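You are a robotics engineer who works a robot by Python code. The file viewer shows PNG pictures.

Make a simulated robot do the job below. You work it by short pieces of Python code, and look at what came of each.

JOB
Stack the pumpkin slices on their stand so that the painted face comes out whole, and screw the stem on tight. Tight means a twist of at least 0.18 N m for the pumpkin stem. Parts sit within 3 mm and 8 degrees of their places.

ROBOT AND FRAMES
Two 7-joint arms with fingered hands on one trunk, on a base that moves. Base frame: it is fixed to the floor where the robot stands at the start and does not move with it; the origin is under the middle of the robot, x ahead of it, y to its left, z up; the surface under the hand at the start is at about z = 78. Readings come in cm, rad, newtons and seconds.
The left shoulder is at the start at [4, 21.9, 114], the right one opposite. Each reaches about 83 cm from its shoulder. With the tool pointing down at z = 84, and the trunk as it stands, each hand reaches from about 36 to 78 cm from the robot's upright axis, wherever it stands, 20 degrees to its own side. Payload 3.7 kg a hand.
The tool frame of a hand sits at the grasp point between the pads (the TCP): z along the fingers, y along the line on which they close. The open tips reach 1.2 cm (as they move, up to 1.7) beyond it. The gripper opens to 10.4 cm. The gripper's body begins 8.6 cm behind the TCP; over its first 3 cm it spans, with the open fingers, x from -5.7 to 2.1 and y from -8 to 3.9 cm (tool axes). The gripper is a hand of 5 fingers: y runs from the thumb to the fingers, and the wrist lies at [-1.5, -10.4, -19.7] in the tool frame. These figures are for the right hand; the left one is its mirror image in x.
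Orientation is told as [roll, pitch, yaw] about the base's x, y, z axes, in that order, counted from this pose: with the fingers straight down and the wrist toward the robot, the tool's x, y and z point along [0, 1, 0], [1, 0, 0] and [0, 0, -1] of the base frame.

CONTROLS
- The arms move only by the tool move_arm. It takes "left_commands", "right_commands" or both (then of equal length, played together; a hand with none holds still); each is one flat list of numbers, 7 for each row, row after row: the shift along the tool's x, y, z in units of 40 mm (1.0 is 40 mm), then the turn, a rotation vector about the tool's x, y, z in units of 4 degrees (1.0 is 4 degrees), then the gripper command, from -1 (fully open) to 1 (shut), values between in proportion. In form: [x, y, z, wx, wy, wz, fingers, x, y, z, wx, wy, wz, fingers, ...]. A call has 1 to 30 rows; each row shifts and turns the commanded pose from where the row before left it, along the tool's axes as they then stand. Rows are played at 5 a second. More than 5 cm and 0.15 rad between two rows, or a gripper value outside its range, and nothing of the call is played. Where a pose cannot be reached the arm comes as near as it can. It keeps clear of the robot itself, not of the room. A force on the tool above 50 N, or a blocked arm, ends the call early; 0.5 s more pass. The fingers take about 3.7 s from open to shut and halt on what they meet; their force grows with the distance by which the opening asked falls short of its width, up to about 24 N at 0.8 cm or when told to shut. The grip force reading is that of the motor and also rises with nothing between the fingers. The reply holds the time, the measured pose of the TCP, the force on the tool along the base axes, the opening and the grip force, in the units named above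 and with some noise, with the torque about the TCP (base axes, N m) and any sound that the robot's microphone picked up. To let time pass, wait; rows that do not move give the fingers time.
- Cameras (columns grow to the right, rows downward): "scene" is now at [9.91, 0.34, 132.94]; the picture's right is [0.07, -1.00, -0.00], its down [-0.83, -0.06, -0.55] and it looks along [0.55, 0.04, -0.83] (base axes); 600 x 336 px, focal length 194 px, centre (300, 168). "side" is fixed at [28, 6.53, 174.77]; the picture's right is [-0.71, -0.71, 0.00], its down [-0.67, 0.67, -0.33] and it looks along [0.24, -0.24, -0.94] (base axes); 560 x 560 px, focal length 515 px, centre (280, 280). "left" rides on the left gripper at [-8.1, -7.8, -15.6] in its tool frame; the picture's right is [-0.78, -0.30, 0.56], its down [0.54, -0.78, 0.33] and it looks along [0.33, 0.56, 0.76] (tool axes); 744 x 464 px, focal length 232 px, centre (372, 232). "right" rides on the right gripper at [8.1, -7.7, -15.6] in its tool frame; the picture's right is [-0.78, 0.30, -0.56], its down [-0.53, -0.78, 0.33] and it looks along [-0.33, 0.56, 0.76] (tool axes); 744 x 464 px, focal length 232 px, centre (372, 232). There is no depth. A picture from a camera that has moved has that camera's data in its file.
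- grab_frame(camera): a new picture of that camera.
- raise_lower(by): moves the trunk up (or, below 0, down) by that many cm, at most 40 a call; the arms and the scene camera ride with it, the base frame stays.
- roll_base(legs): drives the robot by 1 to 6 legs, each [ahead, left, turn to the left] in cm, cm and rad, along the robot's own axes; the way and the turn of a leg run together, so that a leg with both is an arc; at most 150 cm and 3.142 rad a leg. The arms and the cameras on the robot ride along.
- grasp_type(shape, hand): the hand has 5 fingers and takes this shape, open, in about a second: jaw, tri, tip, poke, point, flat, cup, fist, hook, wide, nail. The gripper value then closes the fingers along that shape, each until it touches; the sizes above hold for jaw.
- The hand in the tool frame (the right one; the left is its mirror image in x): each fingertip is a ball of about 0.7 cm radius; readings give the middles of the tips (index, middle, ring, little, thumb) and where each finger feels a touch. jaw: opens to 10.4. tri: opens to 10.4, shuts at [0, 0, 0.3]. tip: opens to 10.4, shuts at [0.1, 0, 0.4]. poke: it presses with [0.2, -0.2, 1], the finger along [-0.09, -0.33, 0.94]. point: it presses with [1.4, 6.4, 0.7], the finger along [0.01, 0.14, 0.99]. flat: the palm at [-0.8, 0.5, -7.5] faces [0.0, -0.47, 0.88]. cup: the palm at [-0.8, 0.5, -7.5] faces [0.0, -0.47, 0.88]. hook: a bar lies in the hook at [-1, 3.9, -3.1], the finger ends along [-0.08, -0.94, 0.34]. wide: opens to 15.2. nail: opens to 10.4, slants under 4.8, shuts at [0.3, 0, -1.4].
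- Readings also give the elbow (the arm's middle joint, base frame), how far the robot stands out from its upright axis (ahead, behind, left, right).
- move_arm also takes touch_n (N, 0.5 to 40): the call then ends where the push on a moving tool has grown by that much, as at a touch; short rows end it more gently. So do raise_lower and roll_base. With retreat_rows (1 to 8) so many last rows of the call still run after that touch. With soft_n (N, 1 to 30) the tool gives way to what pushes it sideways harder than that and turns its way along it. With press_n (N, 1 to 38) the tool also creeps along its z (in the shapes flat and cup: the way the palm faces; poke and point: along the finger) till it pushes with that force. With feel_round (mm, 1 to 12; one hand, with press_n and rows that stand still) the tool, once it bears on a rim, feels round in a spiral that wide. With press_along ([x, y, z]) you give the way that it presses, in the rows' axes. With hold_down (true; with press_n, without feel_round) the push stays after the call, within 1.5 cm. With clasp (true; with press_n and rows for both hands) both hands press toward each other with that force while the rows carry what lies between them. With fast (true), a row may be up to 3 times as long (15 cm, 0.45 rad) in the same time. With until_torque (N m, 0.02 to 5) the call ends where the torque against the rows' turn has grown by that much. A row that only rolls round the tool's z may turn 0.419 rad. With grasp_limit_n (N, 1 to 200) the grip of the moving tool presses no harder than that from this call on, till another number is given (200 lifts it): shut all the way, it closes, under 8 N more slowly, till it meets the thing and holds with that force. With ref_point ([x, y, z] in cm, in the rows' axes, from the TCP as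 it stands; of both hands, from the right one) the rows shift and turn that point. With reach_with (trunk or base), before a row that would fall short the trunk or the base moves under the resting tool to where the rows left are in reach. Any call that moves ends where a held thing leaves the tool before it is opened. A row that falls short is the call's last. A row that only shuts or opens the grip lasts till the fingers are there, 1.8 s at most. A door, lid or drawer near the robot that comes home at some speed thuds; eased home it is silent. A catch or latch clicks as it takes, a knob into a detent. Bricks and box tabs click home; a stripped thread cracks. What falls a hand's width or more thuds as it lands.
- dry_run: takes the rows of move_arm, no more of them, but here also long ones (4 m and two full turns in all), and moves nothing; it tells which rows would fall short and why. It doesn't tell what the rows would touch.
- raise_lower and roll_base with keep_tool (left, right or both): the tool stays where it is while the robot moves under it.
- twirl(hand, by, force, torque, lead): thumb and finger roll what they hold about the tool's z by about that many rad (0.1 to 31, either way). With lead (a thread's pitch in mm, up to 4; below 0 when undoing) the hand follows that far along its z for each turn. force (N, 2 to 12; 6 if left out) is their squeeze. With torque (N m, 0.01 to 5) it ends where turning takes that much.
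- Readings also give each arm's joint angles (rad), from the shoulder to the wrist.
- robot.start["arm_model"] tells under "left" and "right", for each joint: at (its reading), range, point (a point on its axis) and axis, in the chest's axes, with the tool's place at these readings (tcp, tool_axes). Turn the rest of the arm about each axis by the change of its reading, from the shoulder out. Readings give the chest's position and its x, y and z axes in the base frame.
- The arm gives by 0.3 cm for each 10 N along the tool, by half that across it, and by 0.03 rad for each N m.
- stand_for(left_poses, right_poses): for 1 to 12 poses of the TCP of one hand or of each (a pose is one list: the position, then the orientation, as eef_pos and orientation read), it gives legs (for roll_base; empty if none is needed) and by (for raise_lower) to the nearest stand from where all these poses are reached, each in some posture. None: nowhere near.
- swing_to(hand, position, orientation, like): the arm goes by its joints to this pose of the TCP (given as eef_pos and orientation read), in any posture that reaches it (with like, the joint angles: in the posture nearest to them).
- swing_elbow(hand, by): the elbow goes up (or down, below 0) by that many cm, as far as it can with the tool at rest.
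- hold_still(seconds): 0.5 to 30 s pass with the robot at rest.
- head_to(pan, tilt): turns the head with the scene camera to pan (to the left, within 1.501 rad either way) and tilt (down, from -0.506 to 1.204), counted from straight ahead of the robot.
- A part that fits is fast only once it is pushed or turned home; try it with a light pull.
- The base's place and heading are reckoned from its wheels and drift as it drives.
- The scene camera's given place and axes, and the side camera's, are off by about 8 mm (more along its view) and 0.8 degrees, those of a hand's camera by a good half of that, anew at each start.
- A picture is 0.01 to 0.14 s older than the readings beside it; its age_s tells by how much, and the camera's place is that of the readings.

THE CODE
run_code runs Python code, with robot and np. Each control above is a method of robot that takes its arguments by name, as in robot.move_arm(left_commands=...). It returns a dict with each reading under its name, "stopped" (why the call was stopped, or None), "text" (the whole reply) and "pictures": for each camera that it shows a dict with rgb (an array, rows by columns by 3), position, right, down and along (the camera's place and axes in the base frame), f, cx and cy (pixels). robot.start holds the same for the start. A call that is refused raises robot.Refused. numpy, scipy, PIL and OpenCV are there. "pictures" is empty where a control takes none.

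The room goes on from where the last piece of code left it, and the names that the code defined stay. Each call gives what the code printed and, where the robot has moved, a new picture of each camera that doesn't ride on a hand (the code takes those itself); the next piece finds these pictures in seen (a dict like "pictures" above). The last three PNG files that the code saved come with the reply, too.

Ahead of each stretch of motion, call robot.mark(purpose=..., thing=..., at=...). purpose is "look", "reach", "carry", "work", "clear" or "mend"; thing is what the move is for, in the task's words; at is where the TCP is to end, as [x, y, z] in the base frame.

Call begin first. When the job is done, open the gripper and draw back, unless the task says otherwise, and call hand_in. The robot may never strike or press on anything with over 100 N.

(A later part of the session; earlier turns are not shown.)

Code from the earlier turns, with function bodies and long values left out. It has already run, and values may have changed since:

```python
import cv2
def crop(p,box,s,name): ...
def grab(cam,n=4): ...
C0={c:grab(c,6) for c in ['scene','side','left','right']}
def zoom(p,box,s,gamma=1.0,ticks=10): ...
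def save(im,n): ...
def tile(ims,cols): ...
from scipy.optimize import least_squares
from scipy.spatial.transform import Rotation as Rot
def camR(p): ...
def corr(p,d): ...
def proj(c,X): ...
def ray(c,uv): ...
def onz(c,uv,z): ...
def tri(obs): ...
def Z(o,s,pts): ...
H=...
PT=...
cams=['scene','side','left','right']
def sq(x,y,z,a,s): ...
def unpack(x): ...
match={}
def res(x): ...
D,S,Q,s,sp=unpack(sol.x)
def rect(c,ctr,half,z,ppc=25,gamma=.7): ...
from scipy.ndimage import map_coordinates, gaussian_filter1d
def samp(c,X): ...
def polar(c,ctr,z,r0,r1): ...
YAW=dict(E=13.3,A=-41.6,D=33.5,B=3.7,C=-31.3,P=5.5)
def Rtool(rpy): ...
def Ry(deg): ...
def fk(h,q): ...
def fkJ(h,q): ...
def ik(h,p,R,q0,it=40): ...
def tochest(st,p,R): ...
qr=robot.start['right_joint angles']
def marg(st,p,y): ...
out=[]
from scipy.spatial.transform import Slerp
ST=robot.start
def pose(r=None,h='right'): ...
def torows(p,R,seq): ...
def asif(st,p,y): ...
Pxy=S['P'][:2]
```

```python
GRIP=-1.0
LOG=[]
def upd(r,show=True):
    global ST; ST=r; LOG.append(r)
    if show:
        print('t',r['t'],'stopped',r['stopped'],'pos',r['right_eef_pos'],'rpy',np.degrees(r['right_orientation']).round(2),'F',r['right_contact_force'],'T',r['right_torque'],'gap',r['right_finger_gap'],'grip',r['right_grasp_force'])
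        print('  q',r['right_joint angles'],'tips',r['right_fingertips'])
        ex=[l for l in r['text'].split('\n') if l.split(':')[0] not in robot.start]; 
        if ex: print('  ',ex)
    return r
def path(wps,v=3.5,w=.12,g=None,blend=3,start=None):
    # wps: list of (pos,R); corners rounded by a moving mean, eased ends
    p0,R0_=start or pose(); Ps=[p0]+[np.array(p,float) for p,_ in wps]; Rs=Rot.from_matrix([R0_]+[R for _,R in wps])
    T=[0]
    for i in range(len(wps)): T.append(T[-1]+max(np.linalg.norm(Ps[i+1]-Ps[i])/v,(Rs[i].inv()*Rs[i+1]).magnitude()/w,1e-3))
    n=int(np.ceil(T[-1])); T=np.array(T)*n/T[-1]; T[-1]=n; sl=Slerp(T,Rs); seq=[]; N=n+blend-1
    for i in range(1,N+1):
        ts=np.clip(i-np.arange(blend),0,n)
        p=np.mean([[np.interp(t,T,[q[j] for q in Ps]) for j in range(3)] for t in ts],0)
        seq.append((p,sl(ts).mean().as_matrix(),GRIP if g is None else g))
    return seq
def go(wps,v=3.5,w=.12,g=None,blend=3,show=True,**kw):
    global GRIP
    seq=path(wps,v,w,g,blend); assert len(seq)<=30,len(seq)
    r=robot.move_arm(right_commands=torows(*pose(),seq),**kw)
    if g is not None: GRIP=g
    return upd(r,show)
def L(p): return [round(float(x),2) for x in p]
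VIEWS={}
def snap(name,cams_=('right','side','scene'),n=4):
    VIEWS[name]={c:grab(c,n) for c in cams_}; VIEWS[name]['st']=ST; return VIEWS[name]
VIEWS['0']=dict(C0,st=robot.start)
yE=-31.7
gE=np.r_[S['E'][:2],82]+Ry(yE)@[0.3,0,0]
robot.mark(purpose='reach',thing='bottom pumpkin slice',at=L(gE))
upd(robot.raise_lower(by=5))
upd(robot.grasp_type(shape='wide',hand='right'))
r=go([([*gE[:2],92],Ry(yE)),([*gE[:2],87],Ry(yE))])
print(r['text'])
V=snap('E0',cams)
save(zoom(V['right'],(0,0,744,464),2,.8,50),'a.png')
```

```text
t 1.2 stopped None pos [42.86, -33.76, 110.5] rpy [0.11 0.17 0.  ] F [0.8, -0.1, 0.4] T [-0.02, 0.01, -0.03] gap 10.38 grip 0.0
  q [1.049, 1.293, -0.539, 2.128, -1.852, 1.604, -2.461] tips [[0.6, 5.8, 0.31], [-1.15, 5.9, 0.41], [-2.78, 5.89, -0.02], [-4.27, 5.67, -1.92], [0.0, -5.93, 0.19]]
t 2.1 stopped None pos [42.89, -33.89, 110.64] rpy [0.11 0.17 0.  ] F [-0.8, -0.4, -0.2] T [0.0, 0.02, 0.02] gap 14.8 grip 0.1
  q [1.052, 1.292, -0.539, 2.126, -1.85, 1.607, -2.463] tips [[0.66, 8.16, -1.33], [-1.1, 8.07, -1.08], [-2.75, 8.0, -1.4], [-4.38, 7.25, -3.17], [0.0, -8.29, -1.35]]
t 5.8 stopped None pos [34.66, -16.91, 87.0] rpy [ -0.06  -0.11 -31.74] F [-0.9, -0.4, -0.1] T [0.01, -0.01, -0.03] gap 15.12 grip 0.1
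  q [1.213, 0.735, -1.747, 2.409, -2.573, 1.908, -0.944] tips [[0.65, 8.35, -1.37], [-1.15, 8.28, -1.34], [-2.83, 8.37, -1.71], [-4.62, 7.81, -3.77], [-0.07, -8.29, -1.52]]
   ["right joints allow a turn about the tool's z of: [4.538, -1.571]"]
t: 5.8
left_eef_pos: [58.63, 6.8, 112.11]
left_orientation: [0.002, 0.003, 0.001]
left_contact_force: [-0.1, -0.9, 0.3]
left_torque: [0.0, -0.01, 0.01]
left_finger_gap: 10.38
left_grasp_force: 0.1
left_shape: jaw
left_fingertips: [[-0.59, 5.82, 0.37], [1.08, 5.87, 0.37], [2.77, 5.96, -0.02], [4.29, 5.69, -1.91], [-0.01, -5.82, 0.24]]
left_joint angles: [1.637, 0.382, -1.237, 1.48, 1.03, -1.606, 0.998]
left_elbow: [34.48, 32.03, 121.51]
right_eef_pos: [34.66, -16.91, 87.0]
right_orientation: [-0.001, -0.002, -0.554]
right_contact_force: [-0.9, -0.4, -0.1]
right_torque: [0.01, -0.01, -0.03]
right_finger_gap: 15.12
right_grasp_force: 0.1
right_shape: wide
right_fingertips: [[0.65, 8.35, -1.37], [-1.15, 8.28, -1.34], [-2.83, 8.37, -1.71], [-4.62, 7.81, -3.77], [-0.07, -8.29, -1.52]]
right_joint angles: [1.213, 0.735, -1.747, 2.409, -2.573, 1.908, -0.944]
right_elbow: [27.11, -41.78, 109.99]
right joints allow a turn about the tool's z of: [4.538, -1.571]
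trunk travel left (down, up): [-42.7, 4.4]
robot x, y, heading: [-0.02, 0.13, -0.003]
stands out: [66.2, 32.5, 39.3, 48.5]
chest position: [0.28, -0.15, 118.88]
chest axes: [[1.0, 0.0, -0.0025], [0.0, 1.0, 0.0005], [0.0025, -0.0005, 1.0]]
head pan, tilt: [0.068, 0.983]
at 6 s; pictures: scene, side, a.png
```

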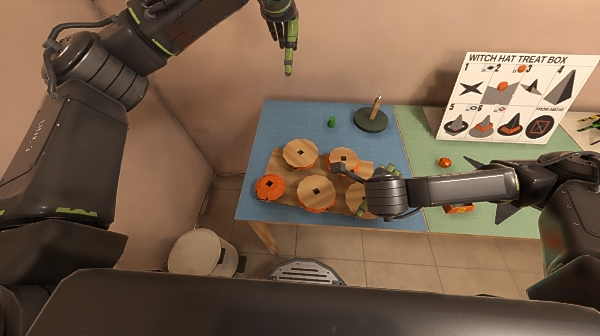

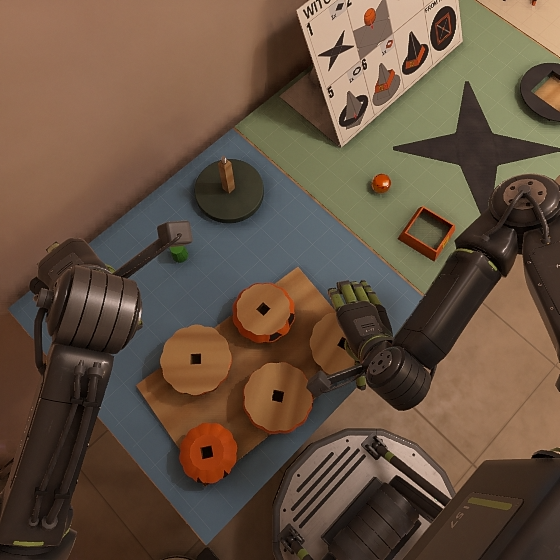

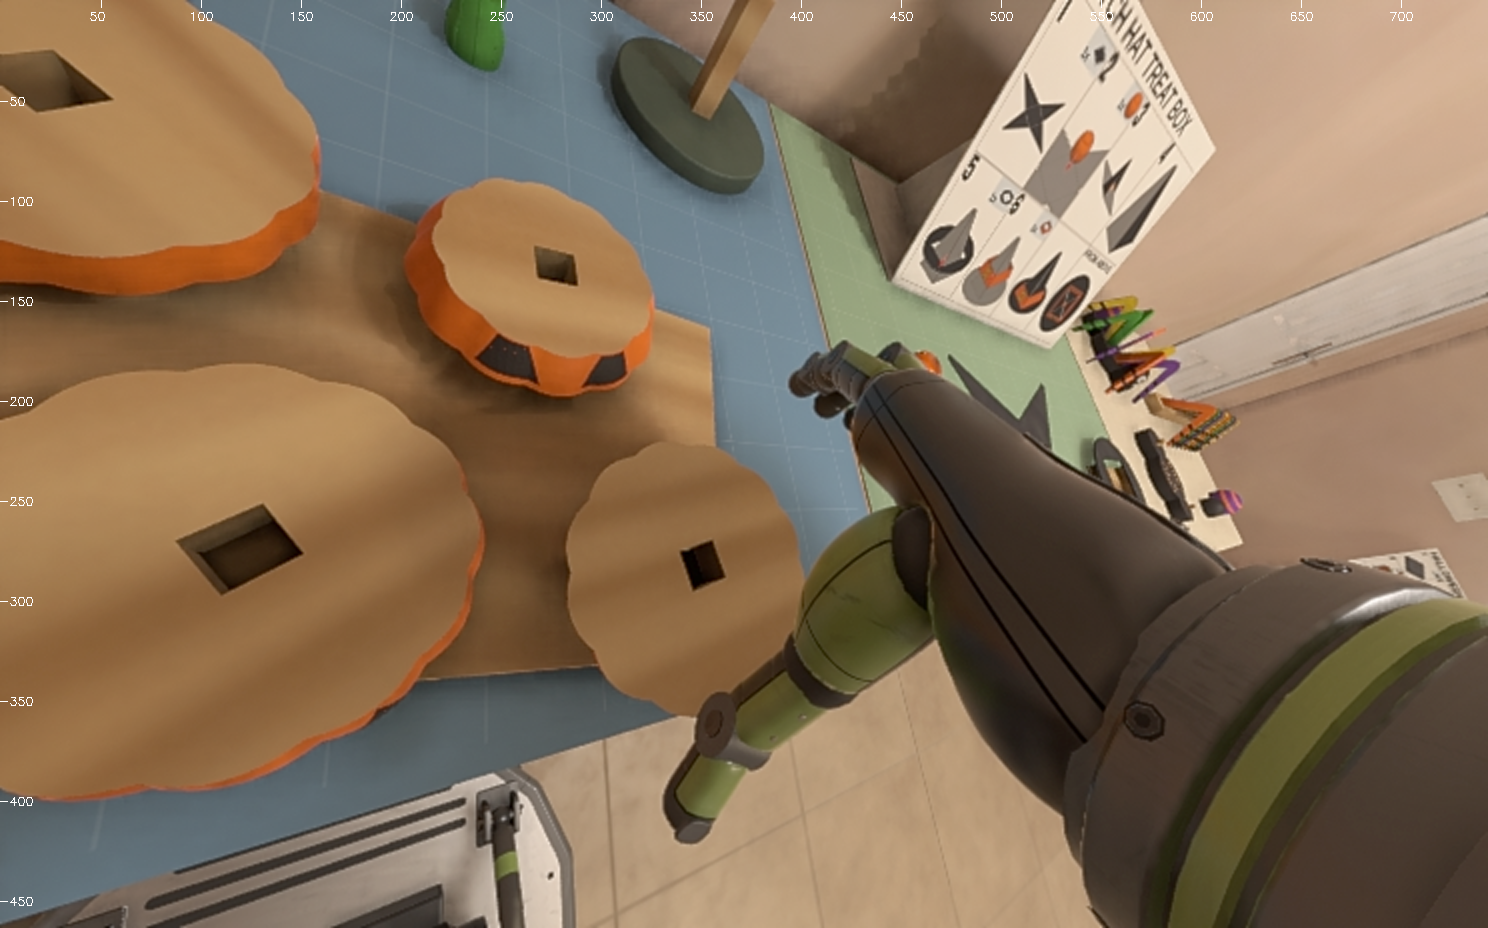

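```python
def fitquad(rgb,q0,rad=2.5,recentre=True):
    G=rgb[...,0].astype(float); q=np.array(q0,float)
    if recentre:
        c=q.mean(0); sz=np.linalg.norm(q-c,axis=1).max(); best=None
        w=np.array([[a*b,(1-a)*b,(1-a)*(1-b),a*(1-b)] for a in (.12,.5,.88) for b in (.12,.5,.88)]); ins=w@q; outs=c+(np.delete(ins,4,0)-c)*1.7
        for dx in np.arange(-7,7.1,.5):
            for dy in np.arange(-7,7.1,.5):
                f=lambda P_:map_coordinates(G,[P_[:,1]+dy-.5,P_[:,0]+dx-.5],order=1).mean()
                v=f(outs)-f(ins)
                if best is None or v>best[0]: best=(v,dx,dy)
        q=q+best[1:]
    for it in range(3):
        c=q.mean(0); lines=[]
        for i in range(4):
            a,b=q[i],q[(i+1)%4]; t=(b-a)/np.linalg.norm(b-a); n=np.array([t[1],-t[0]]); n*=np.sign(n@(a-c))
            ss=np.linspace(.18,.82,15); oo=np.linspace(-rad,rad,51)
            Pn=a+ss[:,None,None]*(b-a)+oo[None,:,None]*n
            I=map_coordinates(G,[Pn[...,1]-.5,Pn[...,0]-.5],order=1); g=np.clip(np.gradient(I,axis=1),0,None)**2+1e-9
            o=(g*oo).sum(1)/g.sum(1); k=np.polyfit(ss,o,1); lines.append(np.cross([*(a+k[1]*n),1],[*(b+(k[0]+k[1])*n),1]))
        q=np.array([(lambda v:v[:2]/v[2])(np.cross(lines[i-1],lines[i])) for i in range(4)]); rad=max(1.8,rad*.8)
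    return q
OBS=[] # (view,cam,kind,name,idx,uv)
HS=1.84
def addholes(view,cam,ks,show=None,dpose=None):
    p=VIEWS[view][cam]; c=corr(p,D[cam]) if dpose is None else dpose
    for k in ks:
        q0=proj(c,sq(*S[k],HS)); q=fitquad(p['rgb'],q0); OBS.append((view,cam,'sq',k,[0,1,2,3],q)); print(view,cam,k,(q-q0).mean(0).round(1),end=' | ')
        if show is not None: show.append(drawq(p,q))
    print()
def drawq(p,q,half=None,px=240,closed=True):
    c=q.mean(0); half=half or int(np.abs(q-c).max()*1.5+2); x0,y0=max(0,int(c[0])-half),max(0,int(c[1])-half); s=px/(2*half)
    im=zoom(p,(x0,y0,x0+2*half,y0+2*half),s,.7,0); cv2.polylines(im,[((q-[x0,y0])*s).round().astype(np.int32)],closed,(0,255,255),1); return im
sh=[]
addholes('0','side','ABCDE',sh);addholes('0','scene','ABCDE',sh);addholes('0','left','AB',sh);addholes('0','right','ABE',sh)
addholes('E0','right','BDE',sh);addholes('E0','left','A',sh);addholes('E0','scene','ABCD',sh)
save(tile(sh,6),'a.png')
V=VIEWS['E0']
save(tile([zoom(V['right'],(300,0,390,100),7,.7),zoom(V['left'],(470,70,690,270),3.5,.7,20),zoom(V['side'],(155,215,205,275),12,.7),zoom(V['right'],(210,0,270,50),10,.7)],2),'b.png')
```

```text
0 side A [ 0.1 -0. ] | 0 side B [0. 0.] | 0 side C [ 0.1 -0. ] | 0 side D [-0.1  0. ] | 0 side E [-0.2  0.1] | 
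0 scene A [-0.1  0.1] | 0 scene B [-0.1  0. ] | 0 scene C [-0.2  0.1] | 0 scene D [-0. -0.] | 0 scene E [-0.1  0.1] | 
0 left A [-0.2  0.1] | 0 left B [0.1 0.2] | 
0 right A [0.1 0. ] | 0 right B [-0.   0.1] | 0 right E [-0.1  0.3] | 
E0 right B [1.1 1.1] | E0 right D [-0.2  2.5] | E0 right E [1.4 1.9] | 
E0 left A [-0.2  1.7] | 
E0 scene A [-0.   0.1] | E0 scene B [-0.   0.1] | E0 scene C [-0.1  0.1] | E0 scene D [0.  0.1] |
at 6 s; pictures: a.png, b.png
```

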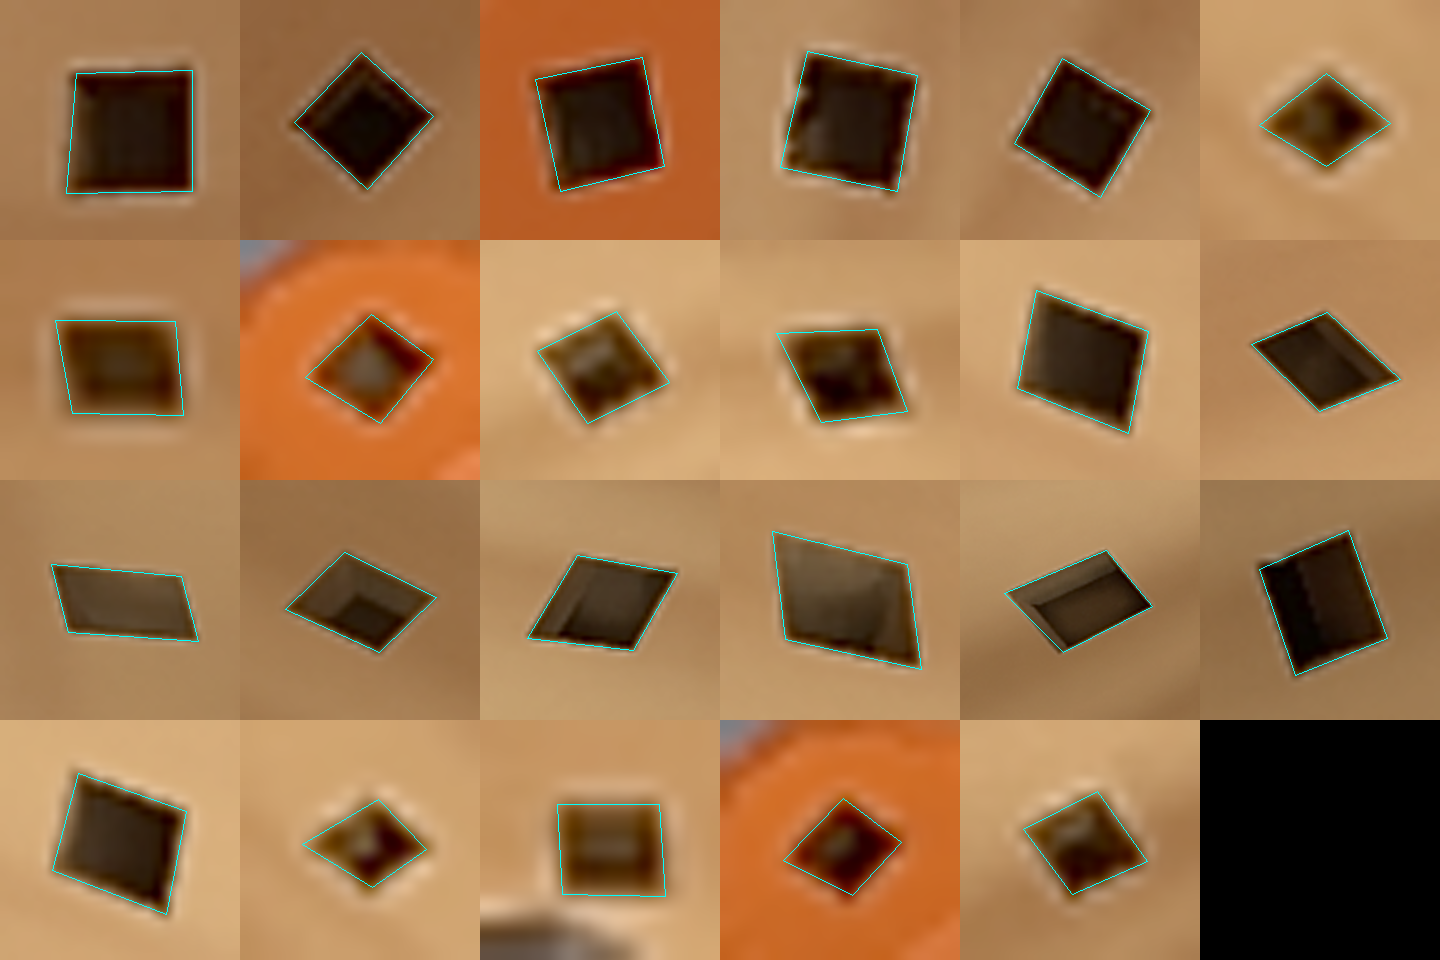

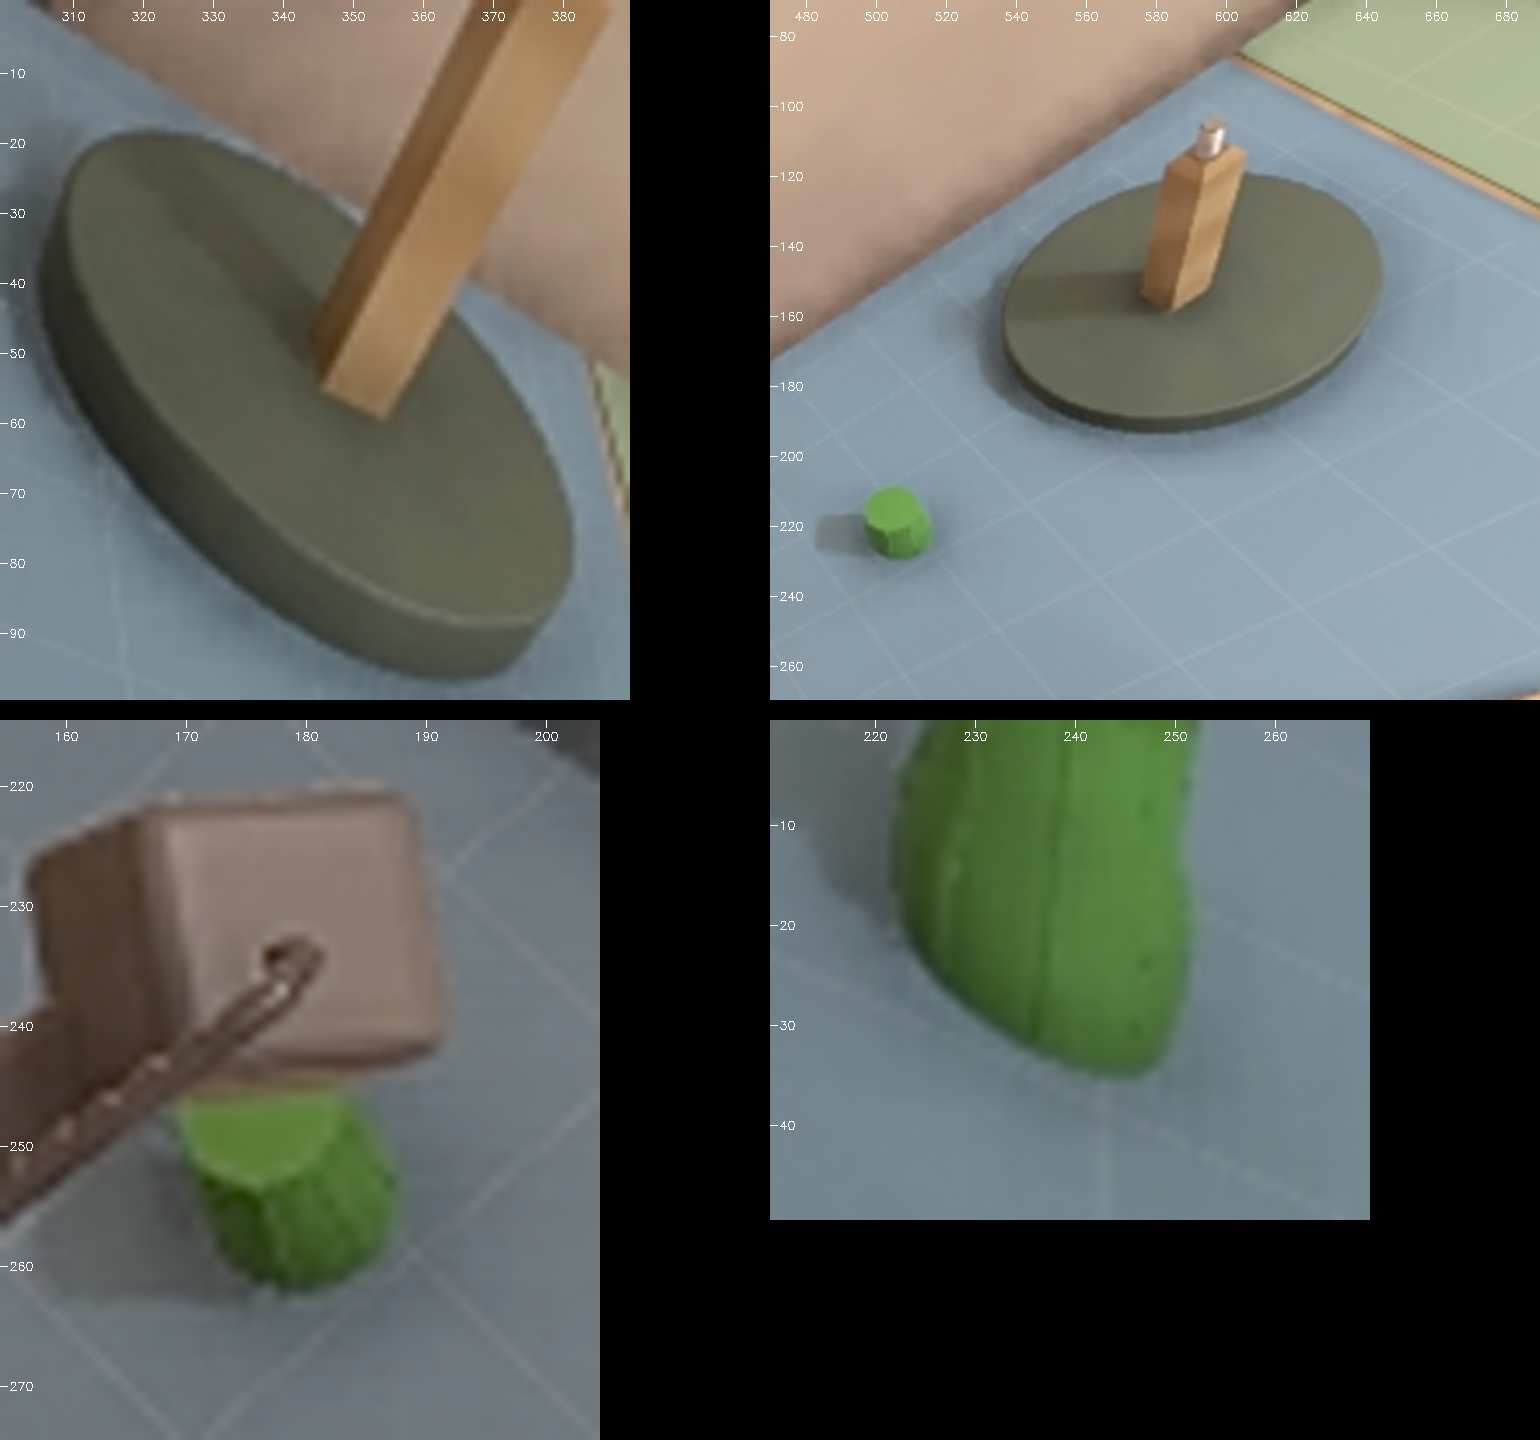

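```python
for c in cams:
    OBS.append(('0',c,'sq','P',match[c,'P'],H[c]['P']))
    for k in PT:
        if c in PT[k]: OBS.append(('0',c,'pt',k,None,PT[k][c]))
OBS.append(('E0','right','sq','P',[0,1,2],Z((300,0),7,[(309,341),(320,390),(387,423)])))
OBS.append(('E0','left','sq','P',[0,1,2],Z((470,70),3.5,[(1141-770,297),(1172-770,312),(1211-770,288)])))
OBS.append(('E0','left','pt','stem',None,Z((470,70),3.5,(892-770,509))))
OBS.append(('E0','left','pt','tip',None,Z((470,70),3.5,(1213-770,128))))
OBS.append(('E0','right','pt','bfr',None,np.array([710,328])/2))
PAR={('cam',c):D[c].copy() for c in cams}
PAR.update({('sq',k):S[k].copy() for k in S}); PAR.update({('pt',k):Q[k].copy() for k in Q}); PAR['size',0]=np.array([1.84,1.75]); PAR['odo',0]=np.zeros(6)
OLD={'0','E0','E1','E2'}   # views before the drive
def vcam(view,cam,P_=None):
    P_=P_ or PAR
    c=corr(VIEWS[view][cam],P_['cam',cam]+P_.get(('v',view,cam),0))
    if cam=='side' or view in OLD:
        o=P_['odo',0]; Ro=Rot.from_rotvec(o[3:]).as_matrix(); c0_=np.array([6,-15,0]); c['pos']=Ro@(c['pos']-c0_)+c0_+o[:3]; c['R']=Ro@c['R']
    return c
EXTRA=[]
def BA(odo=1e-3,verbose=True):
    global S,Q,D,HS
    for o in OBS:
        if o[1]!='side': PAR.setdefault(('v',o[0],o[1]),np.zeros(6))
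    ks=list(PAR); ix=np.cumsum([0]+[len(PAR[k]) for k in ks])
    def un(x): return {k:x[ix[i]:ix[i+1]] for i,k in enumerate(ks)}
    def res(x,rep=False):
        P_=un(x); r=[]; cc={}
        for k,v in P_.items():
            if k[0]=='cam': w=1 if k[1] in('scene','side') else .55; r.append(v/(w*np.array([.45,.45,.7,.008,.008,.008])))
            if k[0]=='v': r.append(v/np.array([.05,.05,.05,.0015,.0015,.0015]))
        r.append(P_['odo',0]/(odo*np.array([1,1,.02,.001,.001,.03])))
        for (view,cam,kind,k,idx,uv) in OBS:
            if (view,cam) not in cc: cc[view,cam]=vcam(view,cam,P_)
            c=cc[view,cam]
            if kind=='sq': e=(proj(c,sq(*P_['sq',k],P_['size',0][int(k=='P')]))[idx]-uv)/(.5 if k=='P' else .3)
            else: e=(proj(c,P_['pt',k])[0]-uv)/.5
            r.append(e.ravel())
            if rep and np.abs(e).max()>2.5: print('big',view,cam,k,e.ravel().round(1))
        r.append((P_['pt','tip'][:2]-P_['sq','P'][:2])/.02); r.append([(P_['pt','bfl'][2]-P_['pt','bfr'][2])/.03])
        r.append(np.diff([P_['sq',k][2] for k in 'ABCDE'])/.03)
        for f in EXTRA: r.append(np.ravel(f(P_)))
        return np.concatenate(r)
    sol=least_squares(res,np.concatenate([PAR[k] for k in ks]),x_scale='jac',loss='soft_l1',f_scale=2,max_nfev=12)
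    PAR.update(un(sol.x)); sd=un(np.sqrt(np.diag(np.linalg.pinv(sol.jac.T@sol.jac,rcond=1e-18)))); res(sol.x,True)
    S={k[1]:v for k,v in PAR.items() if k[0]=='sq'}; Q={k[1]:v for k,v in PAR.items() if k[0]=='pt'}; D={c:PAR['cam',c] for c in cams}; HS=PAR['size',0][0]
    if verbose:
        print('rms',np.sqrt(np.mean(sol.fun**2)),'size',PAR['size',0],'odo',PAR['odo',0]); print('right',D['right'],sd['cam','right'])
        for k in S: print(k,S[k][:3],round(np.degrees(S[k][3]),1),sd['sq',k])
        print(Q)
BA()
```

```text
big E0 right D [ 7.5 -0.4 -1.9  0.6  0.2 -1.7 -1.4  1.2]
rms 0.7851365424452392 size [1.83  1.815] odo [ 0. -0. -0.  0.  0. -0.]
right [-0.26   0.053  0.151 -0.002  0.001  0.003] [0.187 0.171 0.203 0.003 0.002 0.003]
A [51.046  3.859 83.559] -42.1 [0.149 0.156 0.269 0.008]
B [ 49.341 -11.027  83.567] 3.4 [0.148 0.139 0.266 0.007]
C [37.987 12.877 83.571] -31.3 [0.169 0.182 0.265 0.017]
D [36.289 -1.999 83.576] 34.5 [0.162 0.152 0.264 0.007]
E [ 34.581 -16.878  83.576] 13.6 [0.17  0.151 0.263 0.008]
P [ 73.932 -24.669  79.942] 5.1 [0.185 0.166 0.306 0.024]
{'bfl': array([56.238, 14.788, 78.668]), 'bfr': array([ 51.999, -22.952,  78.668]), 'stem': array([70.381, -7.899, 81.999]), 'tip': array([ 73.935, -24.665,  91.22 ])}
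at 6 s; pictures: none, as the robot has not moved
```

```python
OBS=[o for o in OBS if o[:4]!=('E0','right','sq','D')]+[('E0','right','sq','D',[1,2,3],[o for o in OBS if o[:4]==('E0','right','sq','D')][0][5][1:])]
def gw(gap): return float(1-2*gap/15.2)
def still(n,g,**kw):
    global GRIP; GRIP=g
    return upd(robot.move_arm(right_commands=[0,0,0,0,0,0,g]*n,**kw))
gE=np.r_[S['E'][:2],82.15]+Ry(yE)@[0.3,0,0]
r=go([(gE,Ry(yE))],v=1.6,g=gw(14.0),blend=2)
if not r['stopped'] and np.linalg.norm(r['right_contact_force'])<3:
    r=still(3,1,grasp_limit_n=12)
V=snap('E1')
save(zoom(V['right'],(220,130,520,440),4,.7,20),'a.png')
```

```text
t 7.1 stopped None pos [34.97, -16.51, 82.29] rpy [ -0.06  -0.23 -31.74] F [0.1, 0.0, -0.2] T [-0.02, -0.04, 0.04] gap 14.01 grip 0.0
  q [1.265, 0.661, -1.974, 2.299, -2.632, 1.773, -0.812] tips [[0.62, 7.61, -0.96], [-1.08, 7.71, -0.72], [-2.74, 7.77, -1.17], [-4.41, 7.32, -3.21], [-0.03, -7.81, -0.86]]
   ["right joints allow a turn about the tool's z of: [4.538, -0.524]"]
t 9.3 stopped None pos [34.75, -16.34, 82.31] rpy [ -0.06   0.06 -31.63] F [-1.8, 1.2, 4.8] T [0.1, 0.11, 0.02] gap 11.21 grip 12.4
  q [1.267, 0.667, -1.97, 2.304, -2.628, 1.77, -0.815] tips [[0.67, 6.48, -0.05], [-1.06, 5.93, 0.29], [-2.8, 5.94, -0.08], [-4.35, 5.59, -1.75], [0.07, -6.51, -0.13]]
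   ['left_mean force: [-0.08, 0.0, -0.09]', 'right_mean force: [-0.49, 0.1, 1.82]', 'right_touch: [[0.58, 5.84, -1.34], [-0.94, 5.6, -0.07], [-2.84, 5.55, -1.33], -, [0.15, -5.89, -1.25]]', "right joints allow a turn about the tool's z of: [4.538, -0.524]"]
at 9 s; pictures: scene, side, a.png
```

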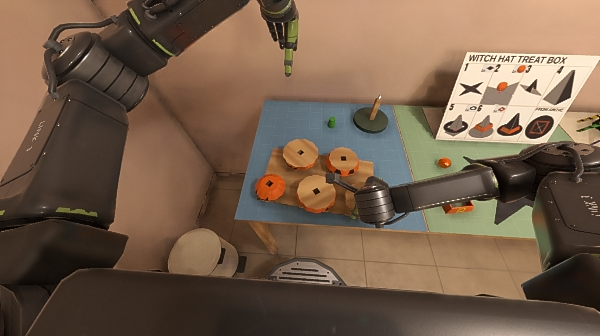

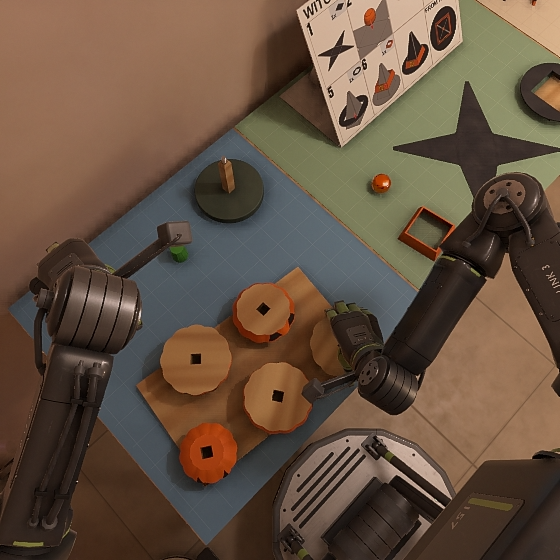

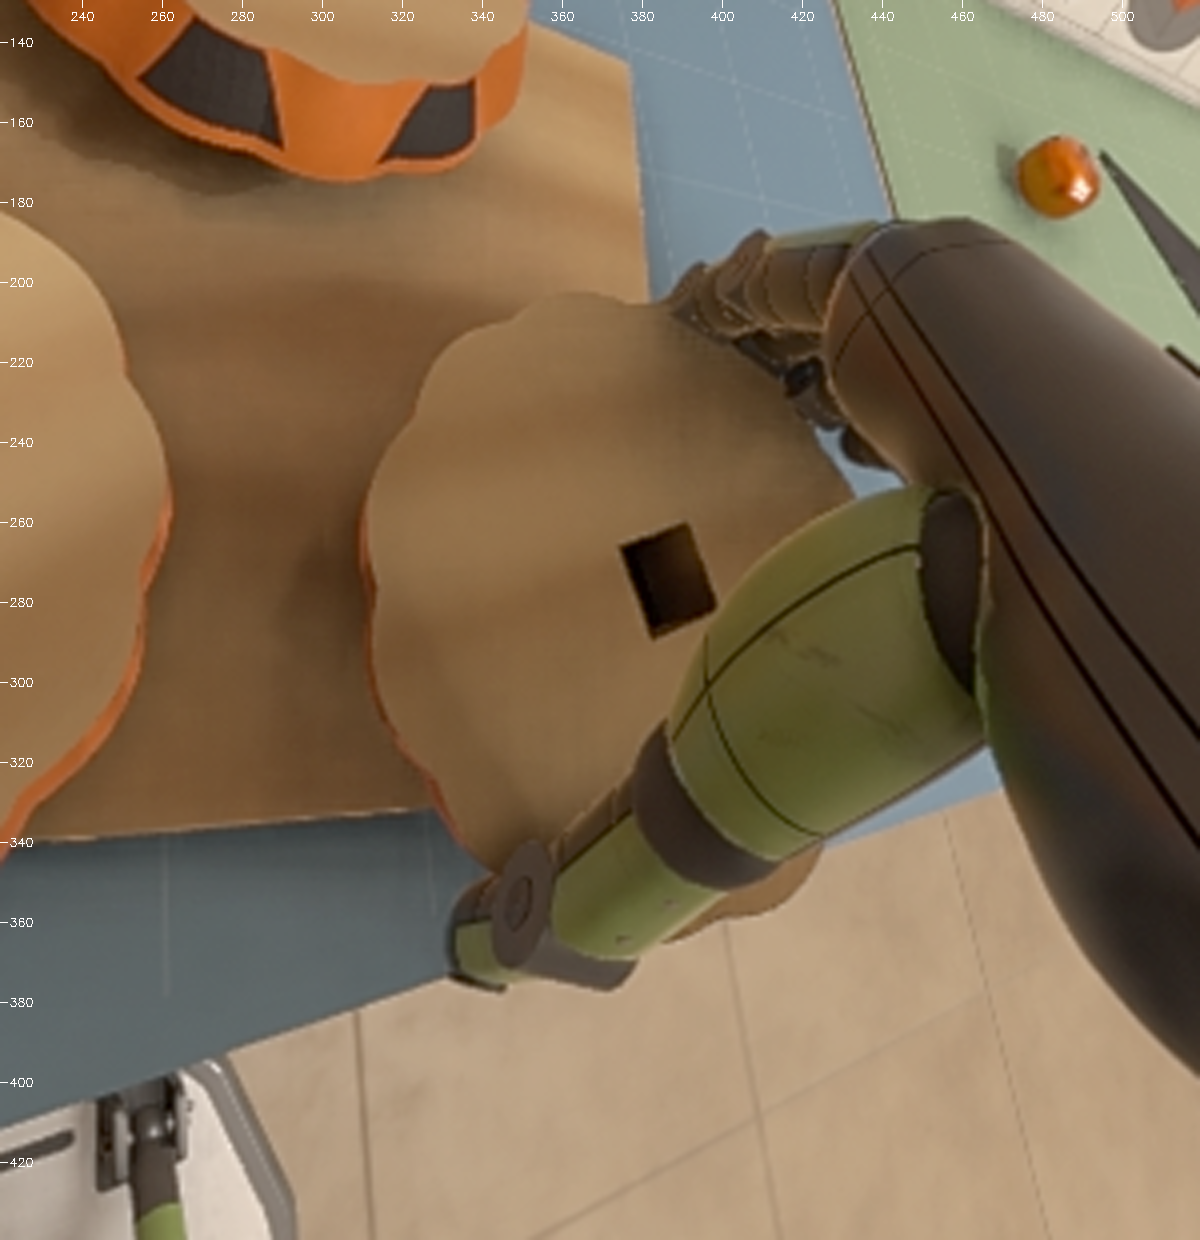

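```python
robot.mark(purpose='carry',thing='bottom pumpkin slice',at=L([*S['P'][:2],80.8]))
p,R=pose()
r=go([(p+[0,0,6.5],Ry(yE))],v=1.3,blend=3)
V=snap('E2',cams)
save(zoom(V['right'],(0,0,744,464),2,.7,50),'a.png')
```

```text
t 11.1 stopped None pos [34.67, -16.47, 89.03] rpy [ -0.06  -0.11 -31.68] F [-0.5, -0.2, -1.2] T [0.0, 0.01, 0.01] gap 11.26 grip 11.7
  q [1.501, 0.661, -1.972, 2.429, -2.398, 1.808, -0.761] tips [[0.67, 6.48, -0.05], [-1.06, 5.93, 0.29], [-2.8, 5.94, -0.08], [-4.35, 5.59, -1.75], [0.05, -6.65, -0.1]]
   ['right_touch: [[0.61, 5.77, -1.26], [-0.91, 5.55, -0.12], [-2.7, 5.64, -1.2], -, [-0.01, -5.94, -1.09]]', "right joints allow a turn about the tool's z of: [4.538, -1.571]"]
at 11 s; pictures: scene, side, a.png
```

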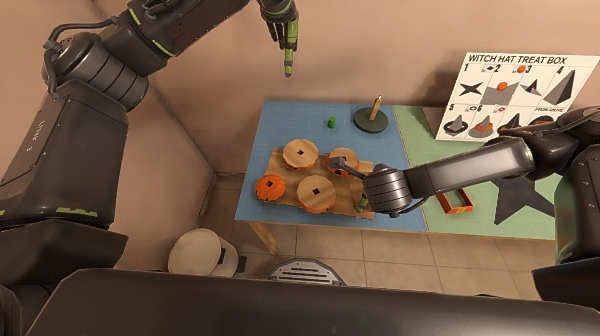

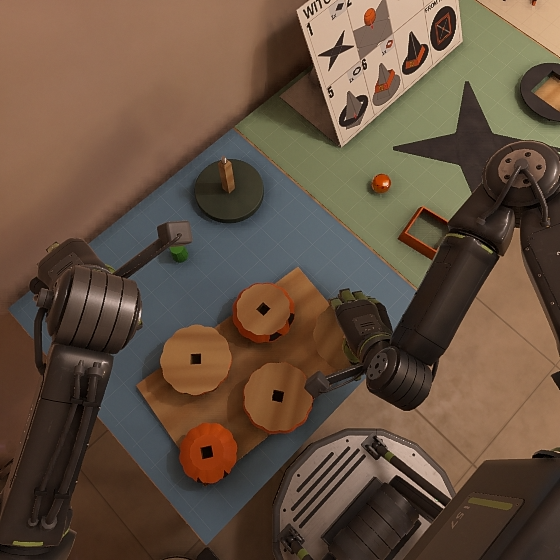

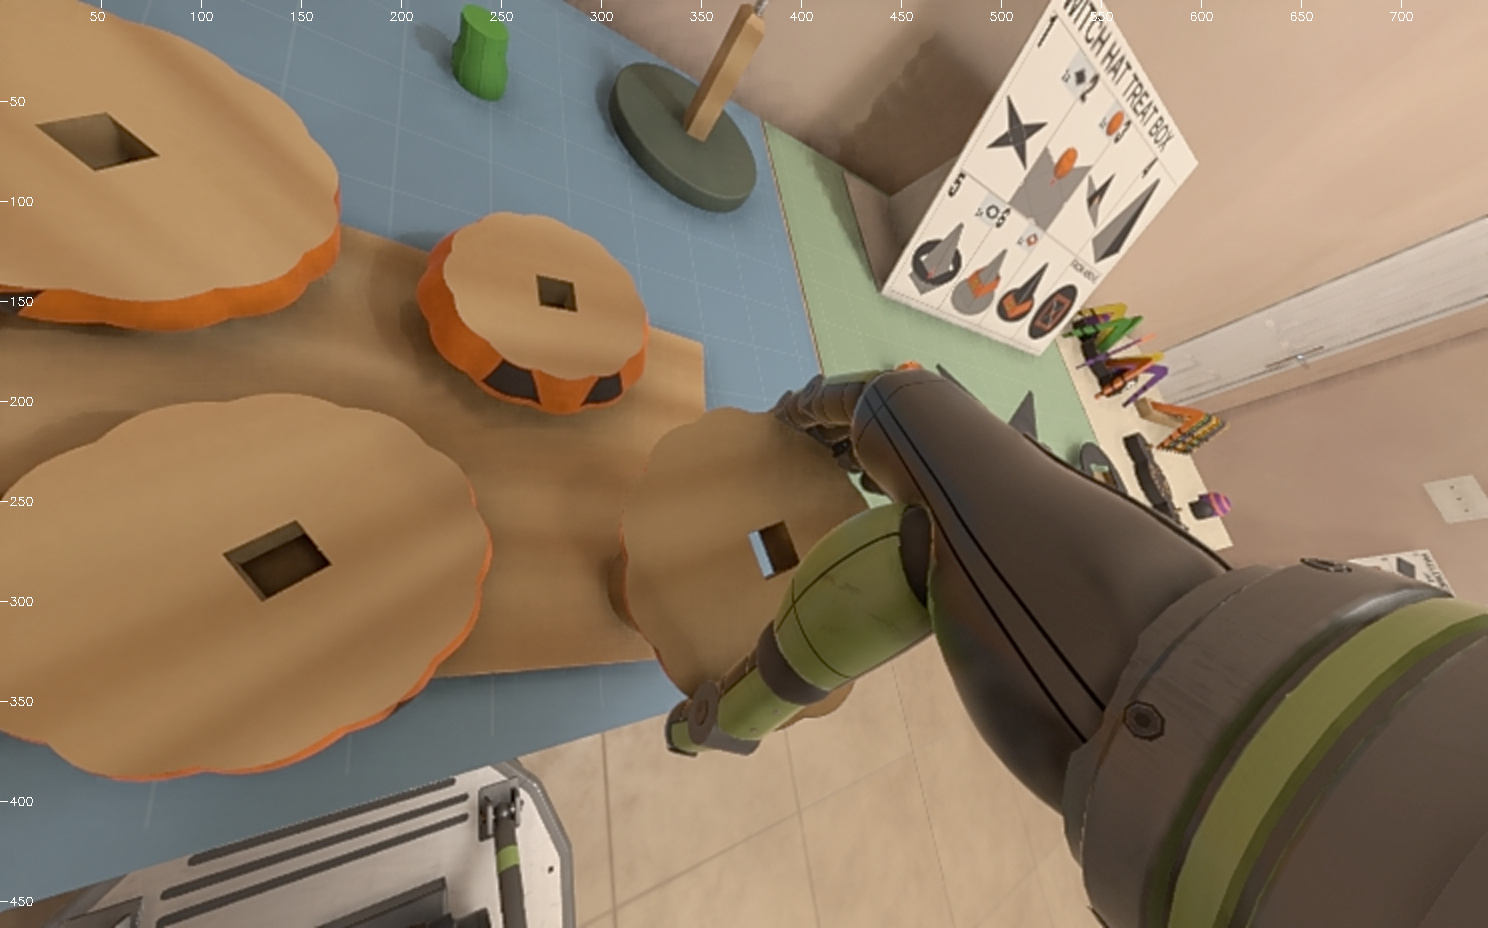

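```python
r=upd(robot.roll_base(legs=[[1.72,-16.27,0.55]]))
print(r['robot x, y, heading'],r['left_eef_pos'],r['chest position'])
V=snap('E3',cams)
save(zoom(V['right'],(0,0,744,464),2,.7,50),'a.png')
save(zoom(V['left'],(0,0,744,464),1.5,.7,50),'b.png')
```

```text
t 13.2 stopped None pos [43.81, -11.2, 88.94] rpy [-0.17 -0.17 -1.55] F [0.0, 0.0, -1.5] T [0.02, 0.04, 0.01] gap 11.42 grip 12.2
  q [1.499, 0.66, -1.972, 2.429, -2.398, 1.808, -0.761] tips [[0.63, 6.35, 0.02], [-1.12, 5.9, 0.42], [-2.74, 5.76, 0.0], [-4.35, 5.59, -1.75], [-0.02, -6.66, -0.21]]
   ['right_touch: [[0.58, 5.71, -1.18], [-0.96, 5.5, 0.05], [-2.67, 5.51, -1.2], -, [0.08, -5.97, -1.19]]']
[6.1, -14.31, 0.523] [52.89, 20.86, 112.12] [5.92, -14.39, 119.0]
at 13 s; pictures: scene, side, a.png, b.png
```

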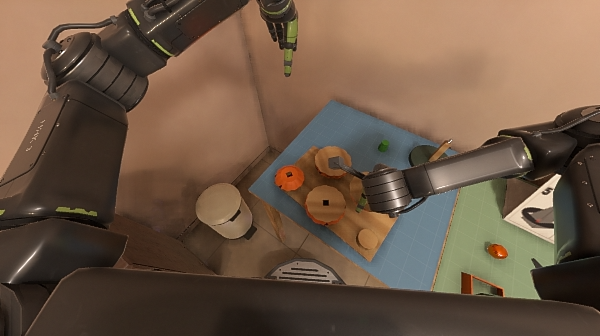

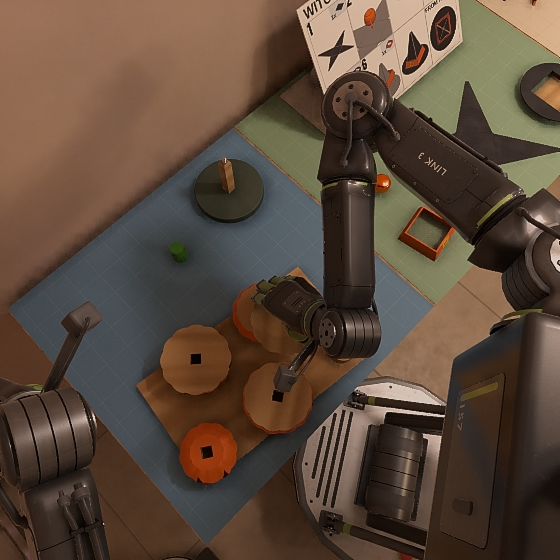

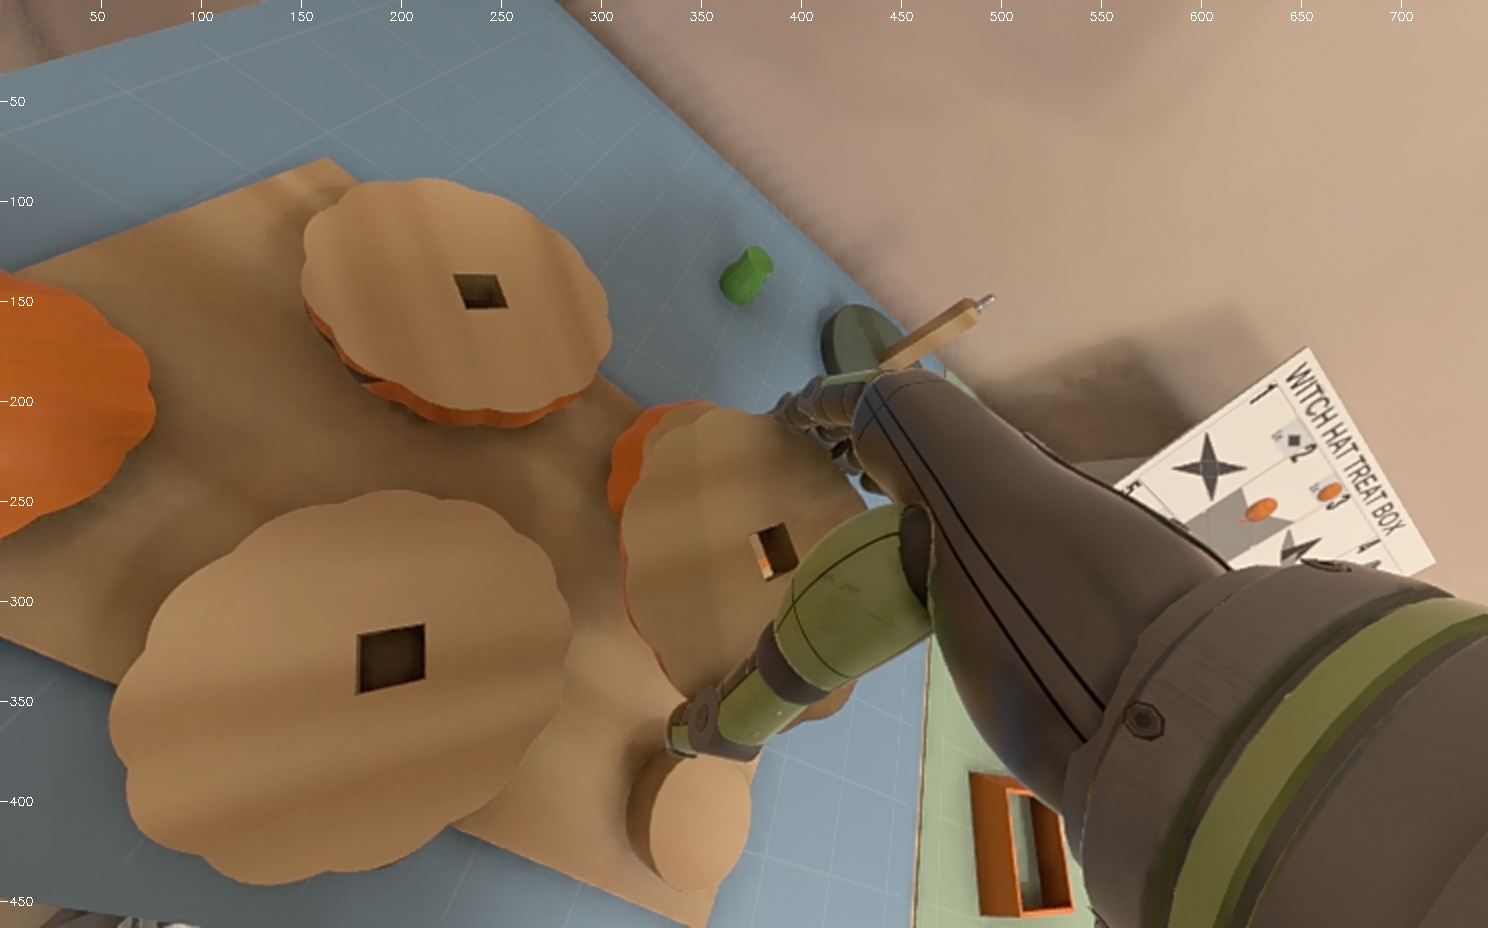

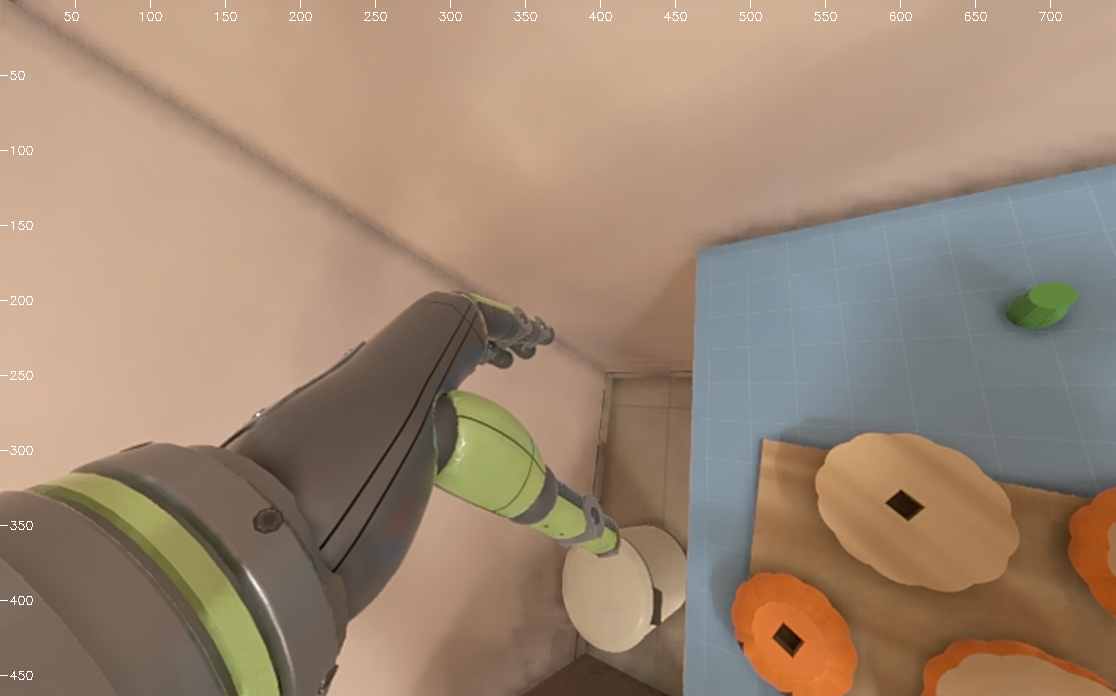

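```python
r=go([([64.5,-22,94],Ry(-39.5))],v=2.8,w=.09)
V=snap('E4',cams)
save(zoom(V['right'],(0,0,744,464),2,.7,50),'a.png')
save(zoom(V['scene'],(370,115,490,205),10,.6),'b.png')
sh=[]
addholes('E1','right','B',sh);addholes('E2','right','ABD',sh);addholes('E2','left','A',sh);addholes('E3','right','AD',sh);addholes('E3','left','AC',sh);addholes('E3','scene','CD',sh);addholes('E4','scene','ABCD',sh)
save(tile(sh,6),'c.png')
```

```text
t 16.5 stopped None pos [64.39, -22.14, 94.08] rpy [  0.     0.06 -39.48] F [0.3, 0.6, -0.8] T [0.02, -0.04, 0.02] gap 11.42 grip 12.0
  q [1.651, 1.019, -1.841, 1.923, -2.15, 1.714, -1.007] tips [[0.63, 6.35, 0.02], [-1.12, 5.9, 0.42], [-2.74, 5.76, 0.0], [-4.35, 5.59, -1.75], [0.09, -6.6, -0.2]]
   ['right_touch: [[0.62, 5.71, -1.21], [-1.01, 5.46, 0.04], [-2.65, 5.48, -1.27], -, [-0.01, -6.04, -1.16]]', "right joints allow a turn about the tool's z of: [4.538, -1.571]"]
E1 right B [ 0.1 -1.4] | 
E2 right A [-0.5  0. ] | E2 right B [-0.8 -0.5] | E2 right D [ 0.3 -1.5] | 
E2 left A [-0.1  0.9] | 
E3 right A [7.6 4.3] | E3 right D [8.2 2. ] | 
E3 left A [7.7 0.5] | E3 left C [4.5 0.2] | 
E3 scene C [ 1.4 -0.2] | E3 scene D [1.3 0.4] | 
E4 scene A [1.7 0.2] | E4 scene B [1.6 0.7] | E4 scene C [ 1.6 -0.2] | E4 scene D [1.2 0.4] |
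at 16 s; pictures: scene, side, a.png, b.png, c.png
```

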